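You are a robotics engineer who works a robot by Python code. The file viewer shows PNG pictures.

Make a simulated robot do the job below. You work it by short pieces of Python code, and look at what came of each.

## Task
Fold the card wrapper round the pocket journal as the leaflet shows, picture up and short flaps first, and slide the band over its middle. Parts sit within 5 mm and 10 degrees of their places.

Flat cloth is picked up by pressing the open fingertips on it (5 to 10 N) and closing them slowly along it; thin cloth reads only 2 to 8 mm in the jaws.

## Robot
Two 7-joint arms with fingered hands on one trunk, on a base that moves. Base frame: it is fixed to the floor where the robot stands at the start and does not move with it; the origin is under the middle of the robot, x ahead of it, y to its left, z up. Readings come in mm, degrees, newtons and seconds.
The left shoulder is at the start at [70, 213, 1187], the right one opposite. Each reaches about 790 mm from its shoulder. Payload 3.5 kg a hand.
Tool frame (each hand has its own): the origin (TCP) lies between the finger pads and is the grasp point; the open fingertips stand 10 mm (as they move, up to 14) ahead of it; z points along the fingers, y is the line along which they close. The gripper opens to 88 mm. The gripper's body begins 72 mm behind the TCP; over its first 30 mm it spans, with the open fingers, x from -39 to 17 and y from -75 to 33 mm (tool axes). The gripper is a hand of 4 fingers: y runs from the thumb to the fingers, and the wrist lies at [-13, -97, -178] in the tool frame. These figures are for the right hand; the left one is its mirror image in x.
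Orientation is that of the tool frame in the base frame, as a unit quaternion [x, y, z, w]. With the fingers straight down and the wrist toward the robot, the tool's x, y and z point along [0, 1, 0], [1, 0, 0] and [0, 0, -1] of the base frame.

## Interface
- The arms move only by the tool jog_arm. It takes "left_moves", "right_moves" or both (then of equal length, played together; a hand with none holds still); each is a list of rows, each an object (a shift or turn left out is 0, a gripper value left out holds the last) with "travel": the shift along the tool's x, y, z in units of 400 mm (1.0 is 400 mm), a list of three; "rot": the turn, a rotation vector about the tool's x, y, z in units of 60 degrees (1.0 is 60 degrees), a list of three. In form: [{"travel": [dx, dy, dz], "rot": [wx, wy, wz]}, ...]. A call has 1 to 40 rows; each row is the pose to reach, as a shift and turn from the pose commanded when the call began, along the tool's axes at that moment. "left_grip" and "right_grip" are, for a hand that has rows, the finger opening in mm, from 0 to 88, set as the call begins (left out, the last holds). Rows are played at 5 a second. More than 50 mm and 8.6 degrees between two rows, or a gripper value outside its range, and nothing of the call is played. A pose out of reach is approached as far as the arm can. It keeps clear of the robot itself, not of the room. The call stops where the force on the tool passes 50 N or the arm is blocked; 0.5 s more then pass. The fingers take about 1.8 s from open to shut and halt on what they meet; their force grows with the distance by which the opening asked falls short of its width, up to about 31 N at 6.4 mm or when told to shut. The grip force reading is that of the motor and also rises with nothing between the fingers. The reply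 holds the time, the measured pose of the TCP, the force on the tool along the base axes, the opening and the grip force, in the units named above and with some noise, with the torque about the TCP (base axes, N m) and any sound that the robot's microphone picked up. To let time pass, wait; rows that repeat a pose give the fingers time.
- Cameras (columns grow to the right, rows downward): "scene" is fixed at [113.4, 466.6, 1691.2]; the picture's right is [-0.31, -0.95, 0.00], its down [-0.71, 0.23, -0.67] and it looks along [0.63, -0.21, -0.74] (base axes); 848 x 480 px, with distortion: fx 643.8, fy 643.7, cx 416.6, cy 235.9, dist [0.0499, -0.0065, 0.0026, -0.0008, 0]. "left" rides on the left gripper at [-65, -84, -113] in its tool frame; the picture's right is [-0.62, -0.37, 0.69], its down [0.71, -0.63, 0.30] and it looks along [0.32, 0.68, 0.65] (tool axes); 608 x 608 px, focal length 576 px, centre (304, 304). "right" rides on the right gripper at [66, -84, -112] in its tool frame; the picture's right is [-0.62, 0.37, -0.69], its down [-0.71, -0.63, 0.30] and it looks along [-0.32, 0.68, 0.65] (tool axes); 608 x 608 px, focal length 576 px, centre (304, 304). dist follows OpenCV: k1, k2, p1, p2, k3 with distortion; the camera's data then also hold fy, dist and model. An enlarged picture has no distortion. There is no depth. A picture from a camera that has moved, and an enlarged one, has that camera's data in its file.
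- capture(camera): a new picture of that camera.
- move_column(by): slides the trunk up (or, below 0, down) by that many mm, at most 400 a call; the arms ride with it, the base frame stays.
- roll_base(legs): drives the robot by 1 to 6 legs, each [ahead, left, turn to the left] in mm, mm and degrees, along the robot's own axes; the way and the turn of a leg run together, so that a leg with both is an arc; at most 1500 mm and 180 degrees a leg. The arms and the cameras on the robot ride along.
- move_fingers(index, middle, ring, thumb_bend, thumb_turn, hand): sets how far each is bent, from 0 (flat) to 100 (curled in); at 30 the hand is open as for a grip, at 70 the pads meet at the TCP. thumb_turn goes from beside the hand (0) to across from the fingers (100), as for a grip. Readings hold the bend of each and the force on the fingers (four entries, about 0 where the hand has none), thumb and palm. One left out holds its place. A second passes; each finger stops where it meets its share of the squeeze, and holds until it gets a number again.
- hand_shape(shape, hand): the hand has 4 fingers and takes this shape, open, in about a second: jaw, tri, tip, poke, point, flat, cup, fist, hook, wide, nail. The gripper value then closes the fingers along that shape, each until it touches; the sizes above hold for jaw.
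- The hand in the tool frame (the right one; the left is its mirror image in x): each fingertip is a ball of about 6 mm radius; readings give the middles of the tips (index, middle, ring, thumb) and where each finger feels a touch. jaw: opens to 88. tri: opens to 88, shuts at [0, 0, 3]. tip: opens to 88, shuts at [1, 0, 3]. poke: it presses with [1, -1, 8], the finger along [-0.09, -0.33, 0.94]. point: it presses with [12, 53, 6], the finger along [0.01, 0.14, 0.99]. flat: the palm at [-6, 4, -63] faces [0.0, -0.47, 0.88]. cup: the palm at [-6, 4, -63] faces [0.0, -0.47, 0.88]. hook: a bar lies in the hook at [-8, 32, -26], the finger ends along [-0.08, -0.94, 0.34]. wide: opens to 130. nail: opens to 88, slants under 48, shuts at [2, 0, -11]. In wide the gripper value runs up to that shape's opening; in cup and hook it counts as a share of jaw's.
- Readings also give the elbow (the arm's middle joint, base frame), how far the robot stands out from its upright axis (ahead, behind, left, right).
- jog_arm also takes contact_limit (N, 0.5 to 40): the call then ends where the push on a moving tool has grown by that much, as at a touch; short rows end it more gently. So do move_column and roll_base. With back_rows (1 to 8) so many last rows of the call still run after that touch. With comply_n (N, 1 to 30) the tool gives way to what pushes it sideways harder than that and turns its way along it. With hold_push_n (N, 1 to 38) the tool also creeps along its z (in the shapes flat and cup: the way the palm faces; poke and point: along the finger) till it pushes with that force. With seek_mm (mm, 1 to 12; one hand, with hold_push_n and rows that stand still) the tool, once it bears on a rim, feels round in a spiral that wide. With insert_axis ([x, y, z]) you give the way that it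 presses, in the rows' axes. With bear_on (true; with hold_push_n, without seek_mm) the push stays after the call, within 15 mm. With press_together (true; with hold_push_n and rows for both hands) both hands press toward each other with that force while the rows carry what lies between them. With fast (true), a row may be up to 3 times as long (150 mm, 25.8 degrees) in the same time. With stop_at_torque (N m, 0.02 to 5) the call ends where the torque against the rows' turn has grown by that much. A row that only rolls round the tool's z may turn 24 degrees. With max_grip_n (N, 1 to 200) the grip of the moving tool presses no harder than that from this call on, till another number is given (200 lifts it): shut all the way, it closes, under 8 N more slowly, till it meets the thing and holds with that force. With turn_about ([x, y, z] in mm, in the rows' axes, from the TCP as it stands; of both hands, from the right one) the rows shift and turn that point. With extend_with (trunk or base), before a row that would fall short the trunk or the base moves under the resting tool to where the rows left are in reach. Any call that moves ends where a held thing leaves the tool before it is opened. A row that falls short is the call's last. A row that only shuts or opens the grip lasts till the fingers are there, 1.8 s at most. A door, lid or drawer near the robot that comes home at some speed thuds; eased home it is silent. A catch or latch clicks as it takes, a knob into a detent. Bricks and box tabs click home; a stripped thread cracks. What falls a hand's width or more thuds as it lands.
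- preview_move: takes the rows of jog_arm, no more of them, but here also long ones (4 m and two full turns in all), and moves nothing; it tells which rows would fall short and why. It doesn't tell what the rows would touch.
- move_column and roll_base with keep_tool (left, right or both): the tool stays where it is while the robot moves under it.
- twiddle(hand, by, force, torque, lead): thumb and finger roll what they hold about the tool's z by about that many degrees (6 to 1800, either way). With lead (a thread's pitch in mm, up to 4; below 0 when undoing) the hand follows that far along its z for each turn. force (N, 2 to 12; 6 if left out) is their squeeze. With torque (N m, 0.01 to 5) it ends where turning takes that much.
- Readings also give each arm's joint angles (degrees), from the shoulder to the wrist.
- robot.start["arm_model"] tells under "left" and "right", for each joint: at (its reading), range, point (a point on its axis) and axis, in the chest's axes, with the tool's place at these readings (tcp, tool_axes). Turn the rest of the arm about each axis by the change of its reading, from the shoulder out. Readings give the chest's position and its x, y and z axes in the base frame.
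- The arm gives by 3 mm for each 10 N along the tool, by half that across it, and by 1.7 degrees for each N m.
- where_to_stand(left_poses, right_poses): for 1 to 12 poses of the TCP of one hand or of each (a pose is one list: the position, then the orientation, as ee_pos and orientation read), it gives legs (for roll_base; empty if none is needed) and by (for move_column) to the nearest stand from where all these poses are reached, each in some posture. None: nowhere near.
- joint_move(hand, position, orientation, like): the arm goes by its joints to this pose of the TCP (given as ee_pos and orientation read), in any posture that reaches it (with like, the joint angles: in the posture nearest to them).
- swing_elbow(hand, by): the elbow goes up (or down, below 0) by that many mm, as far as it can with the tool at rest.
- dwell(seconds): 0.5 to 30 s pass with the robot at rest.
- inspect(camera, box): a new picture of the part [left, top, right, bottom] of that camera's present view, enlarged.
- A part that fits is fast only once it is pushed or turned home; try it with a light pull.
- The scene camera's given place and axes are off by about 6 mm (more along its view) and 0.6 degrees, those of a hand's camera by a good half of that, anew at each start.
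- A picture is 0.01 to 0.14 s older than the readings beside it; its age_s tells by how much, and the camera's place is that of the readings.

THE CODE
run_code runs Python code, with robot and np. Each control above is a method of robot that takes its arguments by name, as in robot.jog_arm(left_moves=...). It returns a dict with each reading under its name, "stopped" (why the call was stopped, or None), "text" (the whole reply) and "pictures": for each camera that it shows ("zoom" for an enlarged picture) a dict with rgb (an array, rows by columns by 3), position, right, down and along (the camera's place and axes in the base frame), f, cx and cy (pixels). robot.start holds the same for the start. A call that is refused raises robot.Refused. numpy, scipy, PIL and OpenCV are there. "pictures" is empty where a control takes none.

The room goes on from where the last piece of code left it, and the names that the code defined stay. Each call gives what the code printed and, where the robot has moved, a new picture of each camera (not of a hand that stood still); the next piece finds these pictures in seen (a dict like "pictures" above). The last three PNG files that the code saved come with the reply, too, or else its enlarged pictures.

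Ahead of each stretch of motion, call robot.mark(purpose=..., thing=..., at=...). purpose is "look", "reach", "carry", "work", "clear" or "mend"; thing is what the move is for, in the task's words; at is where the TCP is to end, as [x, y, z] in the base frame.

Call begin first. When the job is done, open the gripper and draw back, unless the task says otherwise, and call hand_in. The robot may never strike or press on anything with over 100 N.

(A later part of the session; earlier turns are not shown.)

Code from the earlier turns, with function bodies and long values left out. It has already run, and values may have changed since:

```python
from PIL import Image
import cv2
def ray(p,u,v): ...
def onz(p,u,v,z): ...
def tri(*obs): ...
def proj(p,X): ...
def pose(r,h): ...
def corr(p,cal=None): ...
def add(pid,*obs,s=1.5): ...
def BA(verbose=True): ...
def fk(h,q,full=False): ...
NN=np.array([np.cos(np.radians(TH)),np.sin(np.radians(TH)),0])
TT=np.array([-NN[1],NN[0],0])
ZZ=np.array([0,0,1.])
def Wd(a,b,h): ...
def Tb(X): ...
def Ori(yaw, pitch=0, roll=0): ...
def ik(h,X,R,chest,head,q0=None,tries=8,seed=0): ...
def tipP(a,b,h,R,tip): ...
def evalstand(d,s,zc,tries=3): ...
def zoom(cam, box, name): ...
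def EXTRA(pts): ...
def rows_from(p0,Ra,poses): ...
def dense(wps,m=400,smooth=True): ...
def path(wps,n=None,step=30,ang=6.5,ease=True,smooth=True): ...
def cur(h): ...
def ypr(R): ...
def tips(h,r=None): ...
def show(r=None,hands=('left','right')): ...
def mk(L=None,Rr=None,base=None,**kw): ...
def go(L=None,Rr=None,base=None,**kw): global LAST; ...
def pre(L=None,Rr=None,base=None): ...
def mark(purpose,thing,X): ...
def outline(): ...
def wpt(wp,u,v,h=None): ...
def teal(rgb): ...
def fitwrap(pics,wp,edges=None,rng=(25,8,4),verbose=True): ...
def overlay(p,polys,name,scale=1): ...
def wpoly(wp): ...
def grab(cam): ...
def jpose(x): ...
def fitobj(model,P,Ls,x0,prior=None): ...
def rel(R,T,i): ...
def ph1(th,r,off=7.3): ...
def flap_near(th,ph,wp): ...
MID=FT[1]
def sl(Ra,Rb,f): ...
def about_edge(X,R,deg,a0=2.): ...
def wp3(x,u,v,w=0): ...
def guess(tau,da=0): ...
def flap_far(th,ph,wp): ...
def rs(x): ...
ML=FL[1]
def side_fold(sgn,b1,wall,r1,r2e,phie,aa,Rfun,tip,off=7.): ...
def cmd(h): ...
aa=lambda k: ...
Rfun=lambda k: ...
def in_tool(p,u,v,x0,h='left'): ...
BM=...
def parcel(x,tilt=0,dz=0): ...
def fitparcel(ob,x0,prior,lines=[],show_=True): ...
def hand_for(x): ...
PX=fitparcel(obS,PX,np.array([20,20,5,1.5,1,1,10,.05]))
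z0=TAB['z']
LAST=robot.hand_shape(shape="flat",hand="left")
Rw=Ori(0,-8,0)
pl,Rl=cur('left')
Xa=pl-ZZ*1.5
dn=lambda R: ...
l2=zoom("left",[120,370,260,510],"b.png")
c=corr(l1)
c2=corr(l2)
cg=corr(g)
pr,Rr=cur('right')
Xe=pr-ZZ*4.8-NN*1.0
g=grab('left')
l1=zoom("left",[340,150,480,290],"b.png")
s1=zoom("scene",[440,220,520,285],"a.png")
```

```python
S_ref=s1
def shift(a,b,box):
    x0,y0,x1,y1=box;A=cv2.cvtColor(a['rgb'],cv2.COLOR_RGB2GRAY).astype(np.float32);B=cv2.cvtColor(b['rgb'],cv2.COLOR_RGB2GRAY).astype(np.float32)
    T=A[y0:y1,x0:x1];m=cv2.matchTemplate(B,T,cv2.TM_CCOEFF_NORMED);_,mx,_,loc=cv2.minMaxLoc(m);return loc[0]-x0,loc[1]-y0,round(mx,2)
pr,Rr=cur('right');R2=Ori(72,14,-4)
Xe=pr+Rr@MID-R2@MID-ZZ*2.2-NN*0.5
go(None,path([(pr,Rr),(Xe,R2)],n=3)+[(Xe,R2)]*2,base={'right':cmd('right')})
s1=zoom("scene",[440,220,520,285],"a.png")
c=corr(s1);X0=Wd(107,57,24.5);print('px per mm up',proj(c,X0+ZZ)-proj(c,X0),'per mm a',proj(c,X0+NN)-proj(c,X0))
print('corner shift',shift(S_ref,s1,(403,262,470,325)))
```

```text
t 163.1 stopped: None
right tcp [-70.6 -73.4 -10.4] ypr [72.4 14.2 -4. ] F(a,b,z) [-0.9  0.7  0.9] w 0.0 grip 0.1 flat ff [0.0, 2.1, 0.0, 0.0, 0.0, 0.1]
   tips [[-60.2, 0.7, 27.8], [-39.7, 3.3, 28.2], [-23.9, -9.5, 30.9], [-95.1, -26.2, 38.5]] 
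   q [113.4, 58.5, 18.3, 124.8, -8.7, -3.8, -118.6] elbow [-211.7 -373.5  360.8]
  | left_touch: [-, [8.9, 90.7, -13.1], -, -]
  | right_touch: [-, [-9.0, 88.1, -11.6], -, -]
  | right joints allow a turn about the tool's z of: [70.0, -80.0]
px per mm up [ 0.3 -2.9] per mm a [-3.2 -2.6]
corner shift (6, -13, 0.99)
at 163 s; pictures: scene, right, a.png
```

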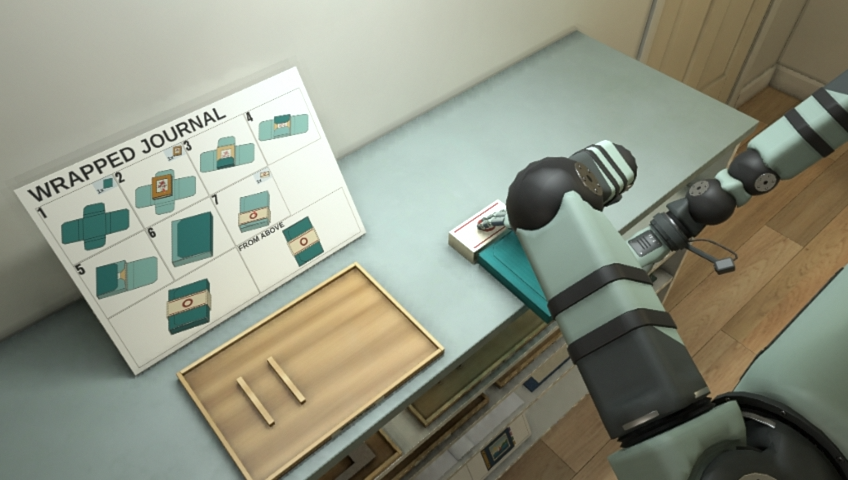

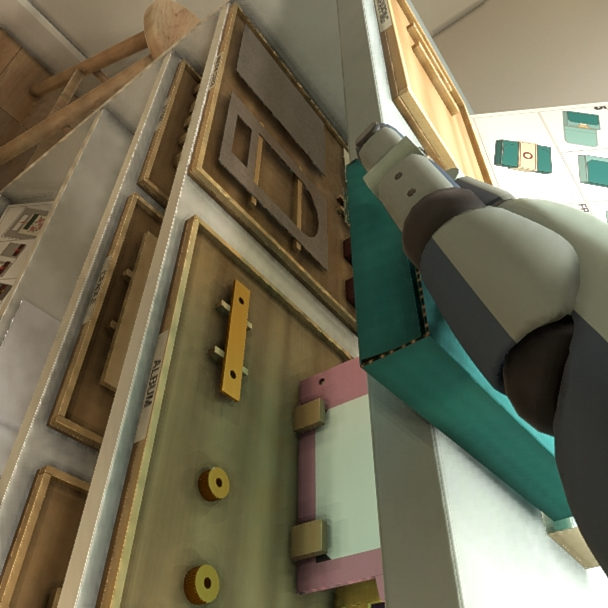

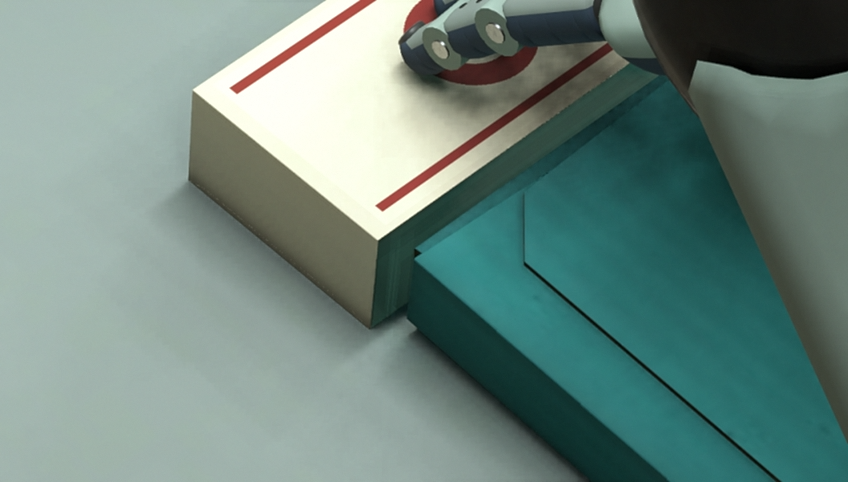

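```python
pl,Rl=cur('left');Xe=pl-NN*10-TT*1.2
mark("work","band",Xe)
S_ref2=s1
go([(pl,Rl)]*2+path([(pl,Rl),(Xe,Rl)],n=6),None,hold_push_n=4.5,insert_axis=dn(Rl));show(hands=['right'])
s1=zoom("scene",[440,220,520,285],"a.png");l1=zoom("left",[310,130,450,270],"b.png")
print('parcel corner shift',shift(S_ref2,s1,(420,290,480,345)),'band shift',shift(S_ref2,s1,(180,80,260,190)))
```

```text
t 165.5 stopped: None
left tcp [49.3 -9.4 31.7] ypr [ 0.2 -7.1 -0.3] F(a,b,z) [ 3.3 -0.1  5.5] w 0.0 grip 0.0 flat ff [0.0, 5.3, 0.0, 0.0, 0.1, 0.0]
   tips [[131.7, -19.1, 42.7], [137.5, 0.0, 33.8], [132.5, 19.1, 40.5], [101.9, -43.2, 64.5]] 
   q [108.7, -15.8, 57.4, 81.7, 59.3, 6.8, 9.1] elbow [-103.1  195.6  392.9]
  | left_touch: [-, [8.4, 88.1, -11.5], -, -]
  | right_touch: [-, [-9.8, 88.2, -11.9], -, -]
  | left joints allow a turn about the tool's z of: [130.0, -20.0]
t 165.5 stopped: None
right tcp [-70.5 -73.8 -10.5] ypr [72.3 14.3 -4.1] F(a,b,z) [-0.2  0.2  1.7] w 0.0 grip 0.1 flat ff [0.0, 2.2, 0.0, 0.0, 0.0, 0.0]
   tips [[-60.1, 0.3, 27.8], [-38.5, 3.5, 27.7], [-23.8, -10.0, 31.0], [-95.0, -26.6, 38.4]] 
   q [113.4, 58.6, 18.3, 124.8, -8.8, -3.9, -118.7] elbow [-211.7 -373.5  360.8]
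  | left_touch: [-, [8.4, 88.1, -11.5], -, -]
  | right_touch: [-, [-9.8, 88.2, -11.9], -, -]
  | left joints allow a turn about the tool's z of: [130.0, -20.0]
parcel corner shift (50, 43, 1.0) band shift (30, 20, 1.0)
at 165 s; pictures: scene, left, a.png, b.png
```

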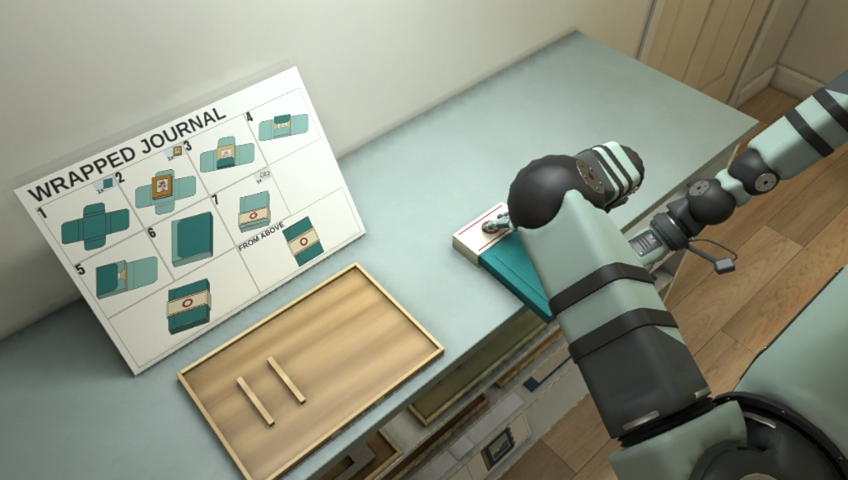

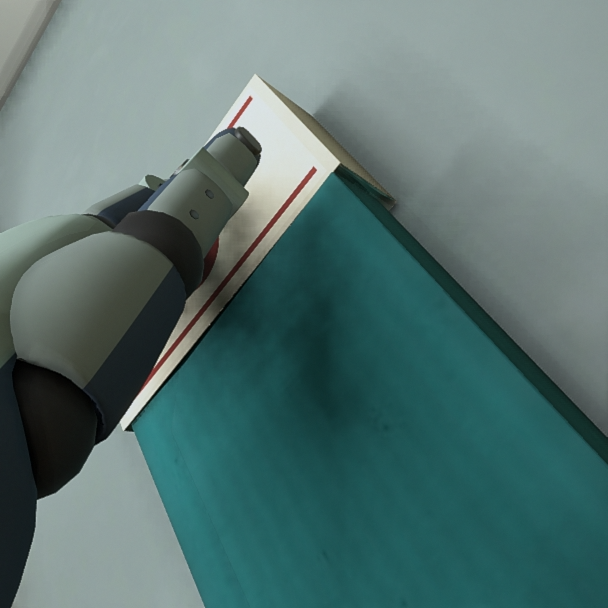

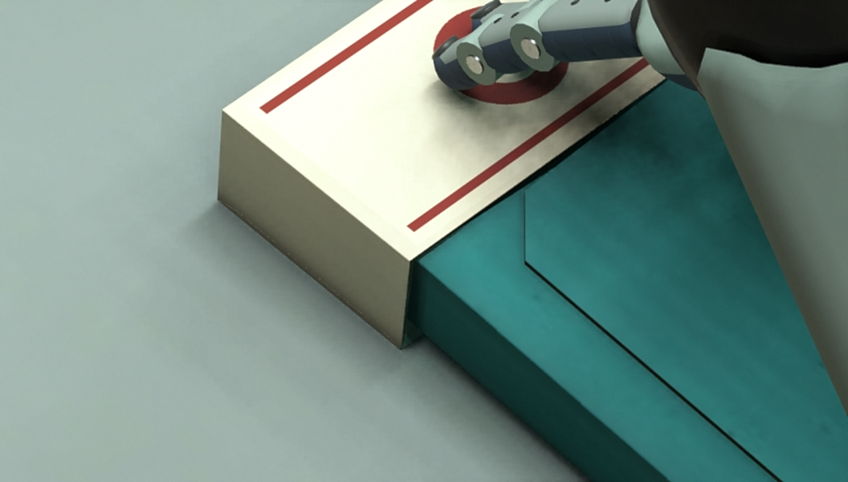

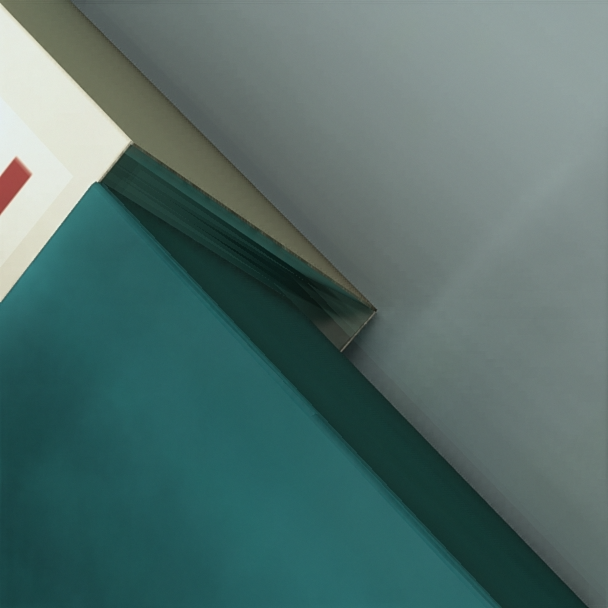

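```python
pr,Rr=cur('right');Xe=pr+ZZ*2.0+NN*0.5
mark("work","wrapped journal",Xe)
go(None,[(pr+ZZ*1.0,Rr)]+[(Xe,Rr)]*3,base={'right':cmd('right')})
s1=zoom("scene",[440,220,520,285],"a.png")
print('flap corner shift',shift(S_ref2,s1,(505,235,560,290)))
```

```text
t 166.5 stopped: None
right tcp [-70.3 -74.8  -7.4] ypr [72.2 14.  -3.9] F(a,b,z) [-1.1 -0.6  0.4] w 0.0 grip 0.1 flat ff [0.0, 0.7, 0.0, 0.0, 0.0, 0.0]
   tips [[-59.6, -0.6, 30.5], [-39.0, 0.9, 28.7], [-23.3, -10.9, 33.6], [-94.5, -27.4, 41.3]] 
   q [114.3, 58.6, 18.2, 125.2, -8.1, -3.6, -118.1] elbow [-209.7 -373.6  361. ]
  | left_touch: [-, [9.3, 89.3, -14.2], -, -]
  | right_touch: [-, [-9.4, 87.2, -9.8], -, -]
  | right joints allow a turn about the tool's z of: [70.0, -80.0]
flap corner shift (2, -1, 0.97)
at 167 s; pictures: scene, right, a.png
```

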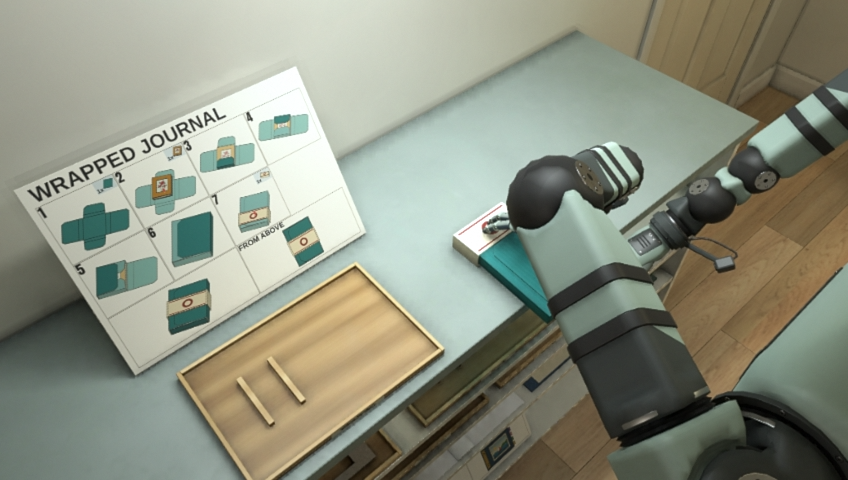

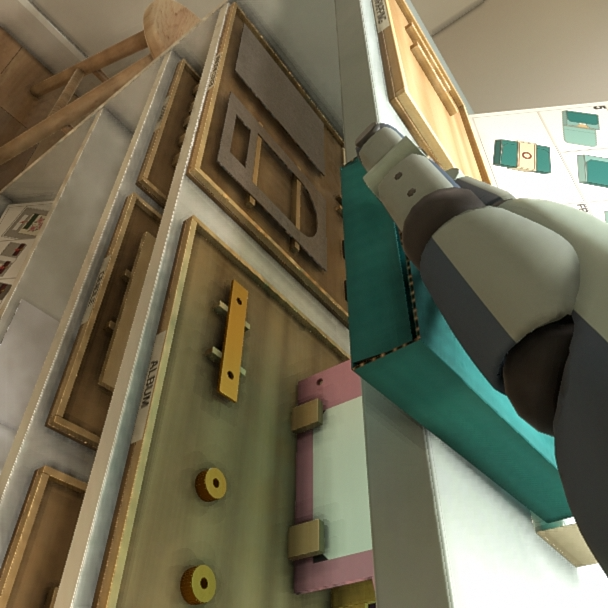

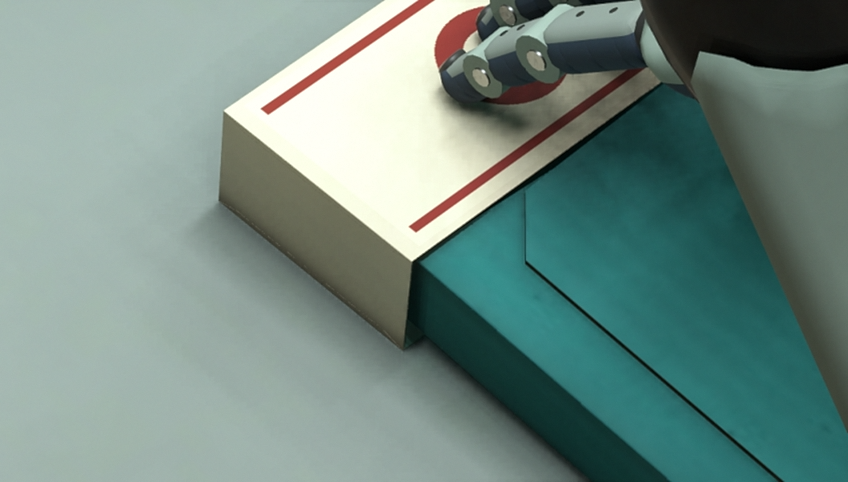

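```python
show(hands=['left'])
pl,Rl=cur('left');Xe=pl+NN*2.5
mark("work","band",Xe)
S3=s1
go([(pl+NN*1.2,Rl)]+[(Xe,Rl)]*3,None,hold_push_n=3.5,insert_axis=dn(Rl));show(hands=['right'])
s1=zoom("scene",[440,220,520,285],"a.png");l1=zoom("left",[310,130,450,270],"b.png")
print('flap corner shift',shift(S3,s1,(505,235,560,290)),'band shift',shift(S3,s1,(210,100,290,210)))
```

```text
t 166.5 stopped: None
left tcp [ 47.5 -10.6  29. ] ypr [-0.  -7.8 -0.2] F(a,b,z) [0.3 0.3 2.2] w 0.0 grip 0.1 flat ff [0.0, 2.6, 0.0, 0.1, 0.0, 0.1]
   tips [[129.9, -20.6, 39.0], [137.0, -1.1, 34.8], [130.8, 17.6, 36.8], [100.3, -44.6, 61.1]] 
   q [108.5, -15.7, 57.4, 81.6, 59.2, 6.3, 8.9] elbow [-100.6  196.6  391.5]
  | left_touch: [-, [9.3, 89.3, -14.2], -, -]
  | right_touch: [-, [-9.4, 87.2, -9.8], -, -]
  | right joints allow a turn about the tool's z of: [70.0, -80.0]
t 167.8 stopped: None
left tcp [49.5 -9.8 30.8] ypr [-0.  -7.3 -0.1] F(a,b,z) [-0.8 -0.1  5.2] w 0.0 grip 0.1 flat ff [0.0, 4.2, 0.0, 0.0, 0.0, 0.1]
   tips [[131.8, -19.8, 41.5], [139.5, -0.5, 35.6], [132.7, 18.4, 39.4], [102.0, -43.9, 63.3]] 
   q [108.6, -15.9, 57.3, 81.3, 59.1, 6.5, 8.8] elbow [-103.8  195.7  396.9]
  | left_touch: [-, [9.5, 88.0, -12.4], -, -]
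  | right_touch: [-, [-8.3, 87.7, -10.8], -, -]
  | left joints allow a turn about the tool's z of: [130.0, -20.0]
t 167.8 stopped: None
right tcp [-70.3 -75.1  -6.9] ypr [72.2 14.1 -3.9] F(a,b,z) [-0.4 -1.   1.7] w 0.0 grip 0.0 flat ff [0.0, 1.6, 0.1, 0.0, 0.0, 0.0]
   tips [[-59.6, -1.0, 31.1], [-39.0, 0.5, 29.3], [-23.4, -11.3, 34.2], [-94.6, -27.8, 41.9]] 
   q [114.2, 58.6, 18.3, 125.1, -8.3, -3.8, -118.0] elbow [-210.4 -375.2  361.9]
  | left_touch: [-, [9.5, 88.0, -12.4], -, -]
  | right_touch: [-, [-8.3, 87.7, -10.8], -, -]
  | left joints allow a turn about the tool's z of: [130.0, -20.0]
flap corner shift (-5, 6, 0.96) band shift (-4, -5, 1.0)
at 168 s; pictures: scene, a.png, b.png
```

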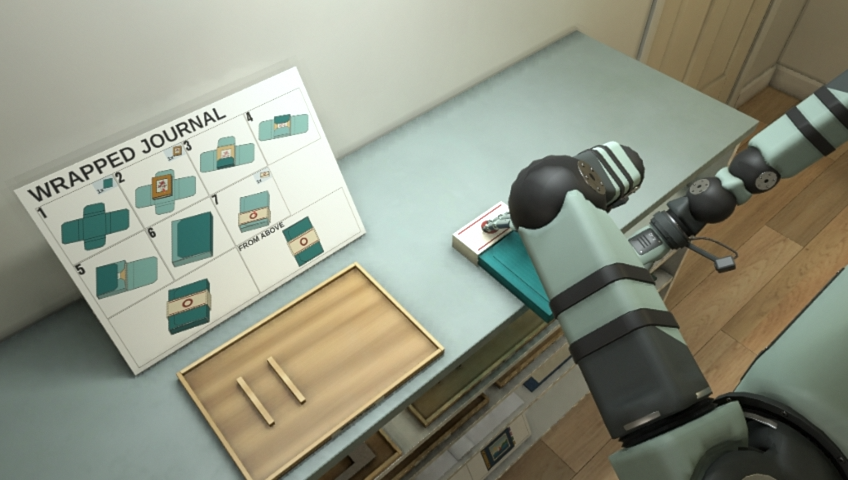

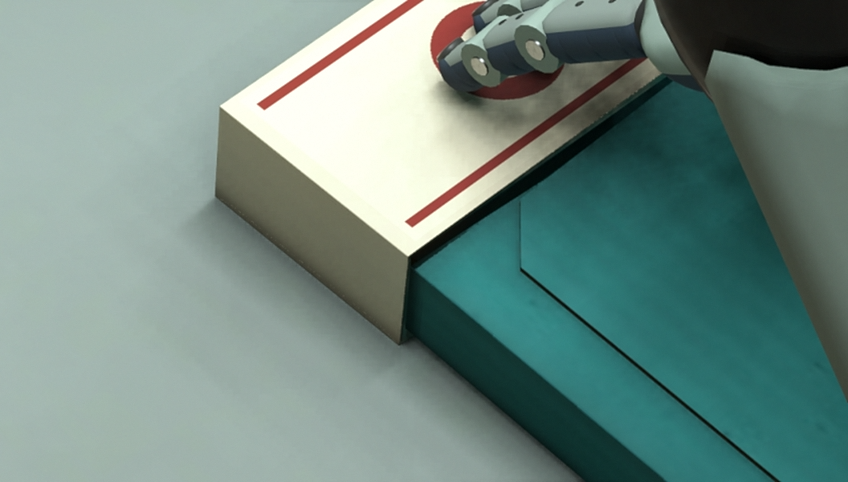

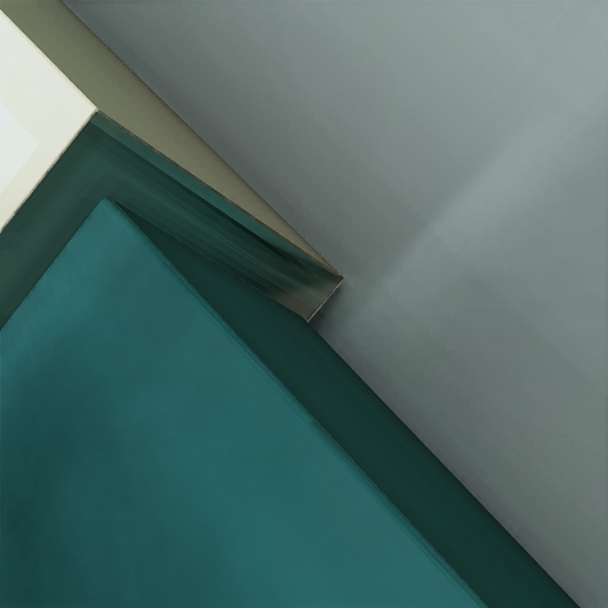

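```python
pl,Rl=cur('left');Xe=pl-NN*15
mark("work","band",Xe)
S4=s1
go(path([(pl,Rl),(Xe,Rl)],n=8),None,hold_push_n=4.5,insert_axis=dn(Rl));show(hands=['right'])
s1=zoom("scene",[440,220,520,285],"a.png");l1=zoom("left",[310,130,450,270],"b.png")
print('flap corner shift',shift(S4,s1,(512,250,560,295)),'band shift',shift(S4,s1,(205,95,285,205)))
```

```text
t 170.0 stopped: None
left tcp [35.4 -9.4 29.5] ypr [-0.  -7.4 -0.2] F(a,b,z) [ 2.  -0.2  4.8] w 0.0 grip 0.0 flat ff [0.1, 4.7, 0.0, 0.0, 0.0, 0.0]
   tips [[117.7, -19.4, 40.1], [126.9, -0.3, 34.5], [118.7, 18.8, 37.9], [88.0, -43.4, 62.0]] 
   q [109.1, -15.8, 58.1, 84.8, 60.2, 7.7, 11.6] elbow [-100.5  193.   396.5]
  | left_touch: [-, [9.2, 91.0, -12.3], -, -]
  | right_touch: [-, [-8.8, 86.9, -10.2], -, -]
  | left joints allow a turn about the tool's z of: [140.0, -20.0]
t 170.0 stopped: None
right tcp [-69.2 -74.   -6.4] ypr [72.2 14.1 -3.9] F(a,b,z) [-0.1  0.3  2.2] w 0.0 grip 0.2 flat ff [0.0, 1.9, 0.0, 0.1, 0.1, 0.1]
   tips [[-58.5, 0.2, 31.6], [-37.9, 1.6, 29.8], [-22.2, -10.2, 34.7], [-93.4, -26.7, 42.4]] 
   q [114.3, 58.6, 18.2, 125.2, -8.2, -3.7, -118.1] elbow [-211.4 -371.6  363. ]
  | left_touch: [-, [9.2, 91.0, -12.3], -, -]
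  | right_touch: [-, [-8.8, 86.9, -10.2], -, -]
  | left joints allow a turn about the tool's z of: [140.0, -20.0]
flap corner shift (0, 1, 0.97) band shift (31, 25, 1.0)
at 170 s; pictures: scene, left, a.png, b.png
```

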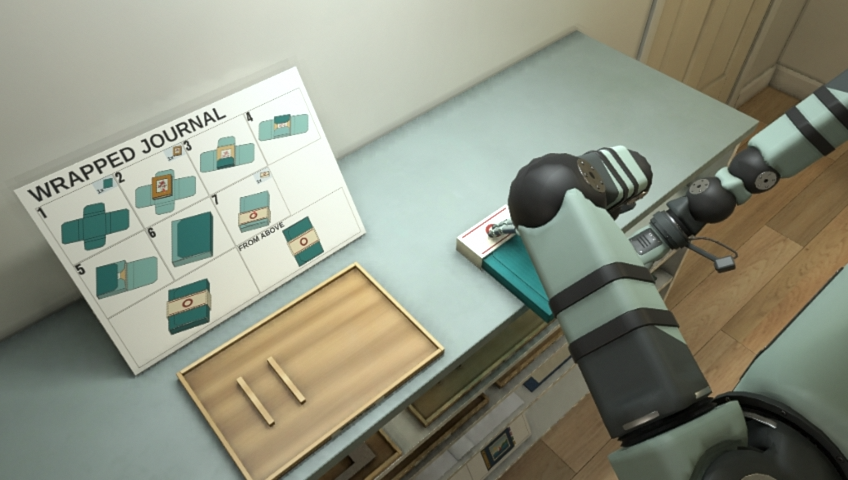

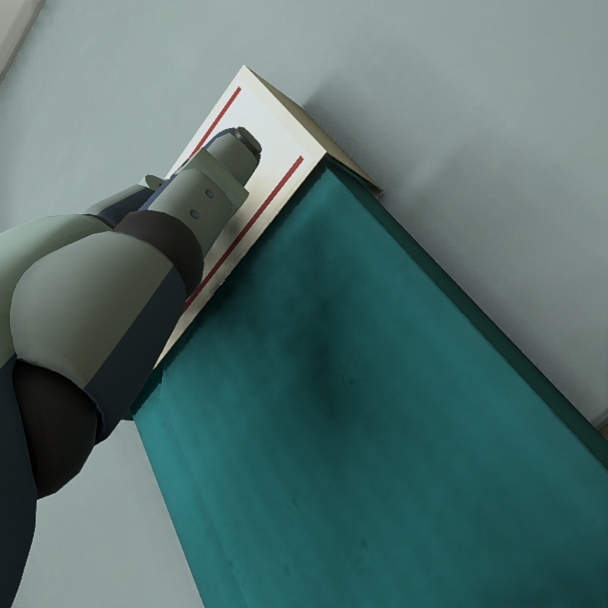

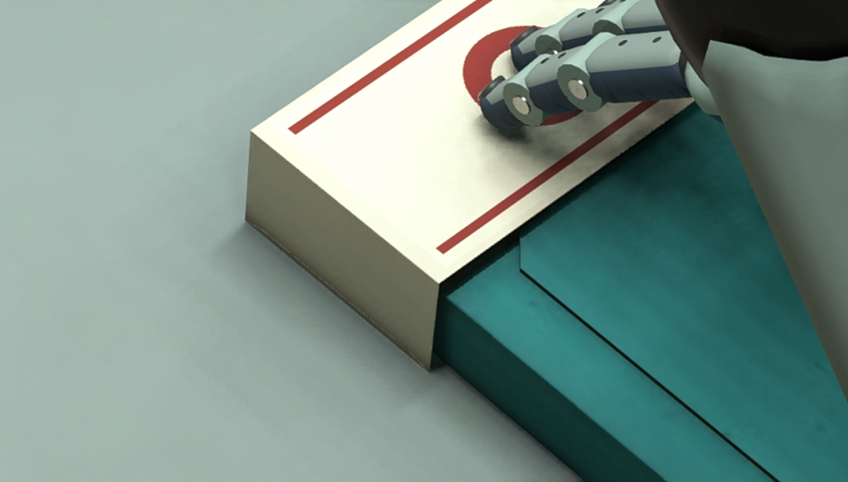

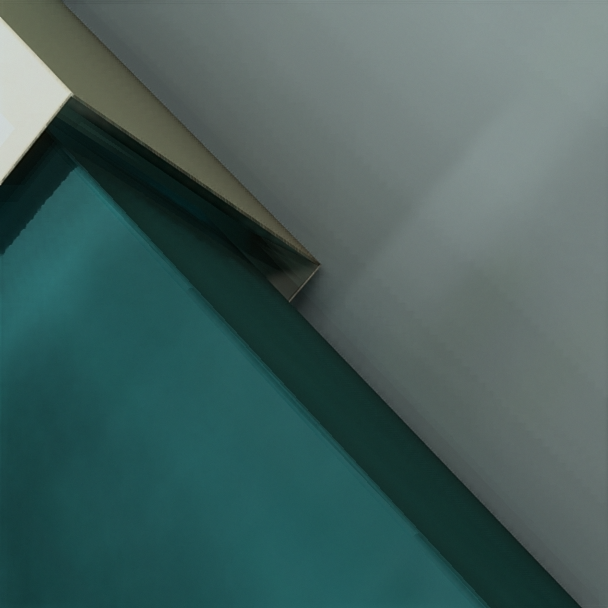

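```python
c=corr(s1);m=Tb(onz(c,439,284,z0+31));print('mouth',m)
pl,Rl=cur('left');d=m[0]-0.5-5;Xe=pl-NN*d
PL=path([(pl,Rl),(Xe,Rl)],n=20)
r=robot.preview_move(**mk(PL));print(r['text'][:200])
mark("work","band",Xe)
if 'every row is in reach' in r['text']:
    go(PL,None,hold_push_n=4.5,insert_axis=dn(Rl));show(hands=['right'])
s1=zoom("scene",[460,210,600,330],"a.png");g=grab('left');gB=grab('right');Image.fromarray(gB['rgb']).save('b.png')
```

```text
mouth [97.2 59.7 31. ]
every row is in reach
left fingertips at the last pose, as now bent (base frame): [[691.0, 59.0, 898.0], [691.0, 80.0, 893.0], [677.0, 94.0, 897.0], [673.0, 25.0, 920.0]]
t 174.5 stopped: None
left tcp [-55.9  -9.6  32. ] ypr [-0.  -7.4 -0. ] F(a,b,z) [ 0.9 -0.2  5.2] w 0.0 grip 0.0 flat ff [0.0, 5.0, 0.0, 0.0, 0.0, 0.0]
   tips [[26.4, -19.6, 42.6], [34.3, -0.1, 37.0], [27.4, 18.6, 40.5], [-3.3, -43.7, 64.4]] 
   q [112.3, -18.7, 64.1, 103.2, 68.4, 12.2, 31.5] elbow [-115.2  178.3  410.1]
  | left_touch: [-, [8.7, 89.9, -12.8], -, -]
  | left joints allow a turn about the tool's z of: [180.0, 0.0]
t 174.5 stopped: None
right tcp [-69.6 -72.1  -7.6] ypr [72.2 13.8 -3.9] F(a,b,z) [-0.4  0.7  1.4] w 0.0 grip 0.0 flat ff [0.0, 0.0, 0.0, 0.1, 0.0, 0.0]
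   tips [[-58.9, 2.2, 30.1], [-37.4, 5.3, 29.9], [-22.6, -8.1, 33.2], [-93.8, -24.6, 41.1]] 
   q [114.2, 58.4, 18.3, 125.1, -8.1, -3.5, -117.9] elbow [-205.9 -376.4  361.4]
  | left_touch: [-, [8.7, 89.9, -12.8], -, -]
  | left joints allow a turn about the tool's z of: [180.0, 0.0]
at 175 s; pictures: scene, left, a.png, b.png
```

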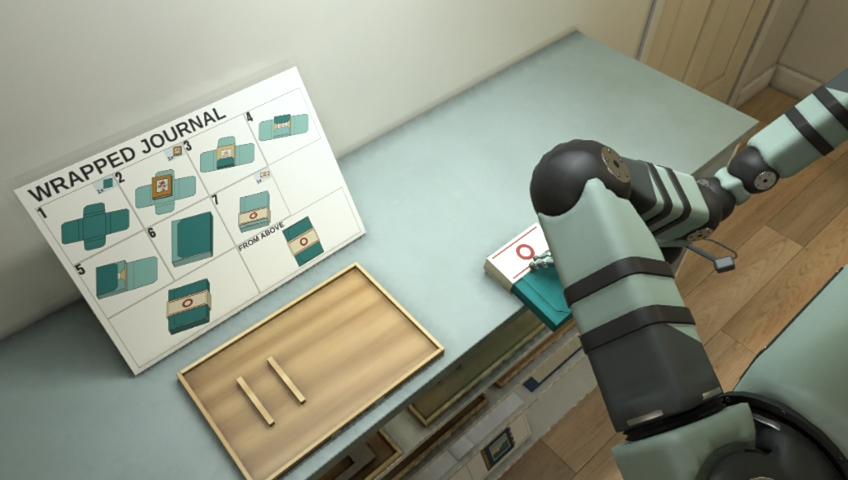

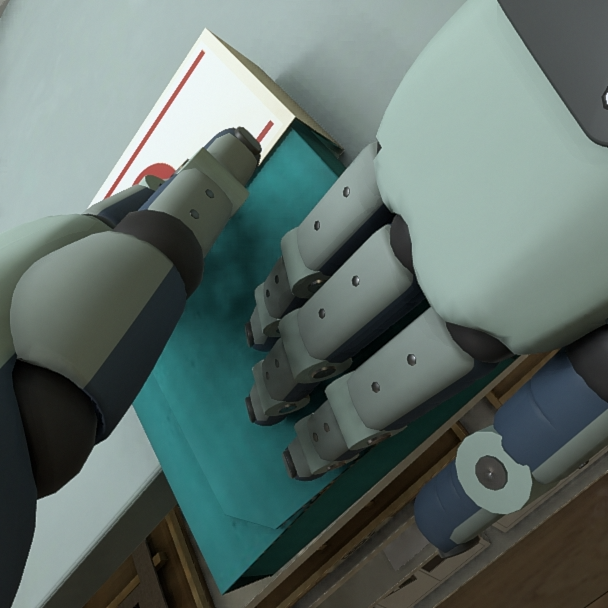

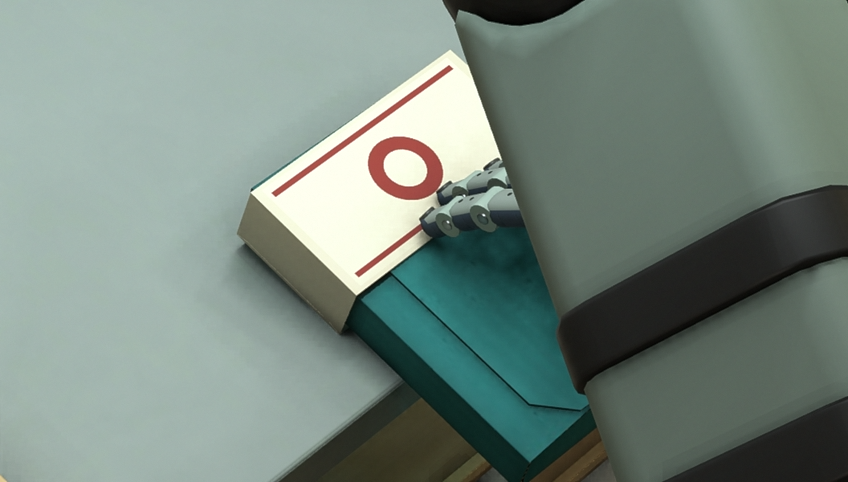

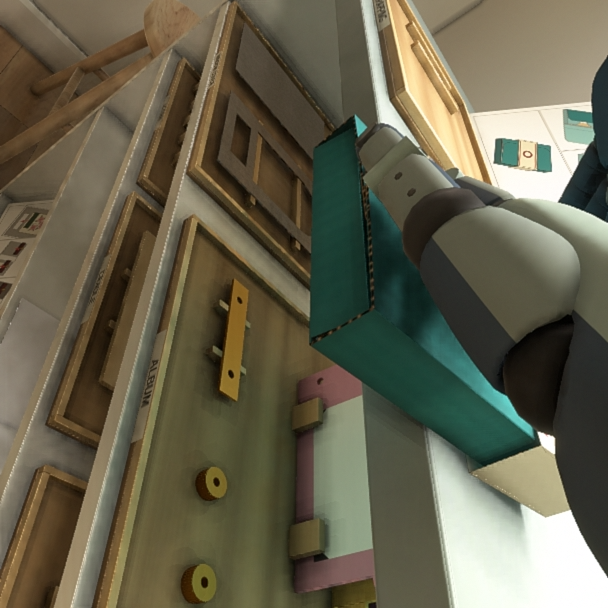

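```python
import inspect as _i
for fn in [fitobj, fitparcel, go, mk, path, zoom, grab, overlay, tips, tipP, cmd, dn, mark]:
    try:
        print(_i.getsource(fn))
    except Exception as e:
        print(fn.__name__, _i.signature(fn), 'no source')
print(BM)
print(PX)
show(hands=['left','right']) if False else None
s1=zoom('scene',[460,210,600,330],'s1')
g=grab('left'); gB=grab('right')
from PIL import Image
Image.fromarray(g['rgb']).resize((1216,1216),Image.LANCZOS).save('gl.png')
Image.fromarray(gB['rgb']).resize((1216,1216),Image.LANCZOS).save('gr.png')
```

```text
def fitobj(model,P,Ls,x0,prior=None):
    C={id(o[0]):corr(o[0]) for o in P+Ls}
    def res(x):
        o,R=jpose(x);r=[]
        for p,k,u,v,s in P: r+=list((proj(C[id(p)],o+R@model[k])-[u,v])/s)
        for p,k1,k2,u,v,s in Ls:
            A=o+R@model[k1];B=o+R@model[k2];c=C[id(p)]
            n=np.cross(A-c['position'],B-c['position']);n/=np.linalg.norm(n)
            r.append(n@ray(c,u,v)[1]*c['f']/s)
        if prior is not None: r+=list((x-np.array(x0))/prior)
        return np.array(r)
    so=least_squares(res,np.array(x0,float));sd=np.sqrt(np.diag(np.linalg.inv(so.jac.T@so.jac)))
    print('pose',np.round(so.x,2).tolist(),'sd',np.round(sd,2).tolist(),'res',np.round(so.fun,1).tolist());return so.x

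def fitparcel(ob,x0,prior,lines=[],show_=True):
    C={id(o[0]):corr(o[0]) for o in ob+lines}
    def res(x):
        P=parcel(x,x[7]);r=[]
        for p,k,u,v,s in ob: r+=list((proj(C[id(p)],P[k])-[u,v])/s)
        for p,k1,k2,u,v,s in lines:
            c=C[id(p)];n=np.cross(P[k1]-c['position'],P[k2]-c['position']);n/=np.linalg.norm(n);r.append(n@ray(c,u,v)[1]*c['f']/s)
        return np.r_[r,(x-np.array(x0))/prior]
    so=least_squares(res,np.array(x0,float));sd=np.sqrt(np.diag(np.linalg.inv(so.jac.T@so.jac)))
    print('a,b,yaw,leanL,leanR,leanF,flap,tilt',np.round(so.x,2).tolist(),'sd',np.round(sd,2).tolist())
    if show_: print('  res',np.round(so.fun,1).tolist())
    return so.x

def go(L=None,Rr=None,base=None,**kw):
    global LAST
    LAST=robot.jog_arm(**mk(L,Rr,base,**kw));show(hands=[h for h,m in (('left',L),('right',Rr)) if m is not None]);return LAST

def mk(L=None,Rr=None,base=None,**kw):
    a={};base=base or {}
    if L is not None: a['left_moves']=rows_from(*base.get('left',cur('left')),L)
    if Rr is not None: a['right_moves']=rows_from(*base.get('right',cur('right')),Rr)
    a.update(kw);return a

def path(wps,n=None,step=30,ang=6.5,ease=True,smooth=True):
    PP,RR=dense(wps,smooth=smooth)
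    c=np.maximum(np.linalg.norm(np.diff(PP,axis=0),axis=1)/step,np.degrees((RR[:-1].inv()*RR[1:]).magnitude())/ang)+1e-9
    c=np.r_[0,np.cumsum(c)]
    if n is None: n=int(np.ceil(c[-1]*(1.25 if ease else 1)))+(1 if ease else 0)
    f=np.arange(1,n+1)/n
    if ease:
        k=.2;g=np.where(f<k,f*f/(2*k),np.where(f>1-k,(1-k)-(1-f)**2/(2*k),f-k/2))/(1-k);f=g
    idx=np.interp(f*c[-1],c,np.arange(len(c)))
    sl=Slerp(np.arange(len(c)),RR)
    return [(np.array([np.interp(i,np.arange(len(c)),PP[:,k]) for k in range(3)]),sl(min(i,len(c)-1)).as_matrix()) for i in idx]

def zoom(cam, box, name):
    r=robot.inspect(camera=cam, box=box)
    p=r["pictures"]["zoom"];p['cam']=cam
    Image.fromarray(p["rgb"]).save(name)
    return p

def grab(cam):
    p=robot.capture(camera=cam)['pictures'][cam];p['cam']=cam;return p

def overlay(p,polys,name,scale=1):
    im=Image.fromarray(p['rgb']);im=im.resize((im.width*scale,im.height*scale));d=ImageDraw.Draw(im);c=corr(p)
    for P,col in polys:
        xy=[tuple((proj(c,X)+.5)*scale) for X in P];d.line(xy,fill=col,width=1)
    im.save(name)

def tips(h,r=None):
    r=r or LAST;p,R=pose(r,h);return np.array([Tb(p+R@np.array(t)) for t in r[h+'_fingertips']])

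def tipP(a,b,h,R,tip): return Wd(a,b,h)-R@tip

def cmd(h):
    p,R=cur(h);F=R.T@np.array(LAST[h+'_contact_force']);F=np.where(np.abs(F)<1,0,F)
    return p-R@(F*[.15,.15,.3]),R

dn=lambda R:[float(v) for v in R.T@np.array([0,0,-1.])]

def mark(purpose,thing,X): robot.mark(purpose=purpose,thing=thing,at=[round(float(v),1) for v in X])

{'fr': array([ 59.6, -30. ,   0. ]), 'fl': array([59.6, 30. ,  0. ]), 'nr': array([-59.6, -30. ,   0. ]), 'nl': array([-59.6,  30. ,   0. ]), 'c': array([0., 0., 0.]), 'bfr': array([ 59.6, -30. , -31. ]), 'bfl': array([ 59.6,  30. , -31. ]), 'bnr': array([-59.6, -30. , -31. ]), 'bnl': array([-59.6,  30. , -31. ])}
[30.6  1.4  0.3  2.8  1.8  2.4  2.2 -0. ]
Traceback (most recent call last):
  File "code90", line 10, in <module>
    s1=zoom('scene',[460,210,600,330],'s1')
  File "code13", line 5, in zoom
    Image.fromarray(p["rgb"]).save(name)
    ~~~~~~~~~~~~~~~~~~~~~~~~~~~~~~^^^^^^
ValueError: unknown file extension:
at 175 s; pictures: 260_zoom.png
```

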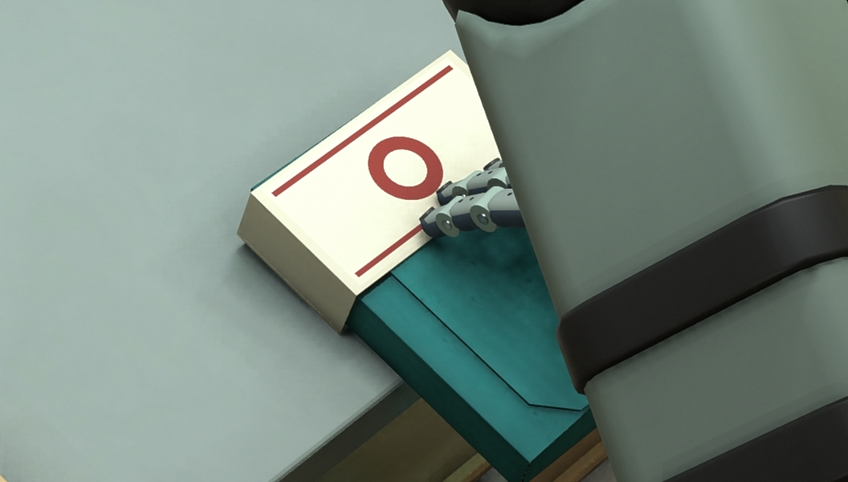

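```python
s1=zoom('scene',[460,210,600,330],'s1.png')
g=grab('left'); gB=grab('right')
Image.fromarray(g['rgb']).resize((1216,1216),Image.LANCZOS).save('gl.png')
Image.fromarray(gB['rgb']).resize((1216,1216),Image.LANCZOS).save('gr.png')
sc=grab('scene'); Image.fromarray(sc['rgb']).save('sc.png')
print(LAST['text'])
```

```text
clock: 174.5
left_ee_pos: [612.5, 36.7, 891.4]
left_orientation: [0.548, 0.834, -0.054, -0.035]
left_contact_force: [0.9, 0.2, 5.2]
left_moment: [0.27, -0.41, 0.0]
left_width: 0.0
left_grasp_force: 0.0
left_shape: flat
left_bend: [0.0, 0.0, 0.0, 32.0, 0.0]
left_finger forces: [0.0, 5.0, 0.0, 0.0, 0.0, 0.0]
left_fingertips: [[-10.0, 80.3, -21.1], [9.5, 88.8, -16.6], [28.2, 81.5, -19.2], [-34.1, 48.0, -38.9]]
left_touch: [-, [8.7, 89.9, -12.8], -, -]
left_joint angles: [112.3, -18.7, 64.1, 103.2, 68.4, 12.2, 31.5]
left_elbow: [483.5, 185.6, 1269.5]
right_ee_pos: [624.7, -26.1, 851.8]
right_orientation: [-0.053, 0.991, 0.122, 0.028]
right_contact_force: [-0.7, 0.5, 1.4]
right_moment: [-0.01, -0.04, 0.0]
right_width: 0.0
right_grasp_force: 0.0
right_shape: flat
right_bend: [0.0, 0.0, 0.0, 70.0, 0.0]
right_finger forces: [0.0, 0.0, 0.0, 0.1, 0.0, 0.0]
right_fingertips: [[9.8, 81.1, -19.7], [-9.7, 89.9, -15.9], [-28.0, 82.4, -19.9], [34.1, 49.0, -40.6]]
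right_joint angles: [114.2, 58.4, 18.3, 125.1, -8.1, -3.5, -117.9]
right_elbow: [620.5, -359.5, 1220.8]
left joints allow a turn about the tool's z of: [180.0, 0.0]
trunk travel left (down, up): [-743.0, 97.0]
robot x, y, heading: [219.5, -27.7, 23.3]
stands out: [482.0, 265.0, 278.0, 540.0]
chest position: [225.1, -29.1, 1181.2]
chest axes: [[0.9184, 0.3957, -0.0025], [-0.3957, 0.9184, 0.0017], [0.0029, -0.0006, 1.0]]
at 175 s; pictures: gl.png, gr.png, sc.png
```

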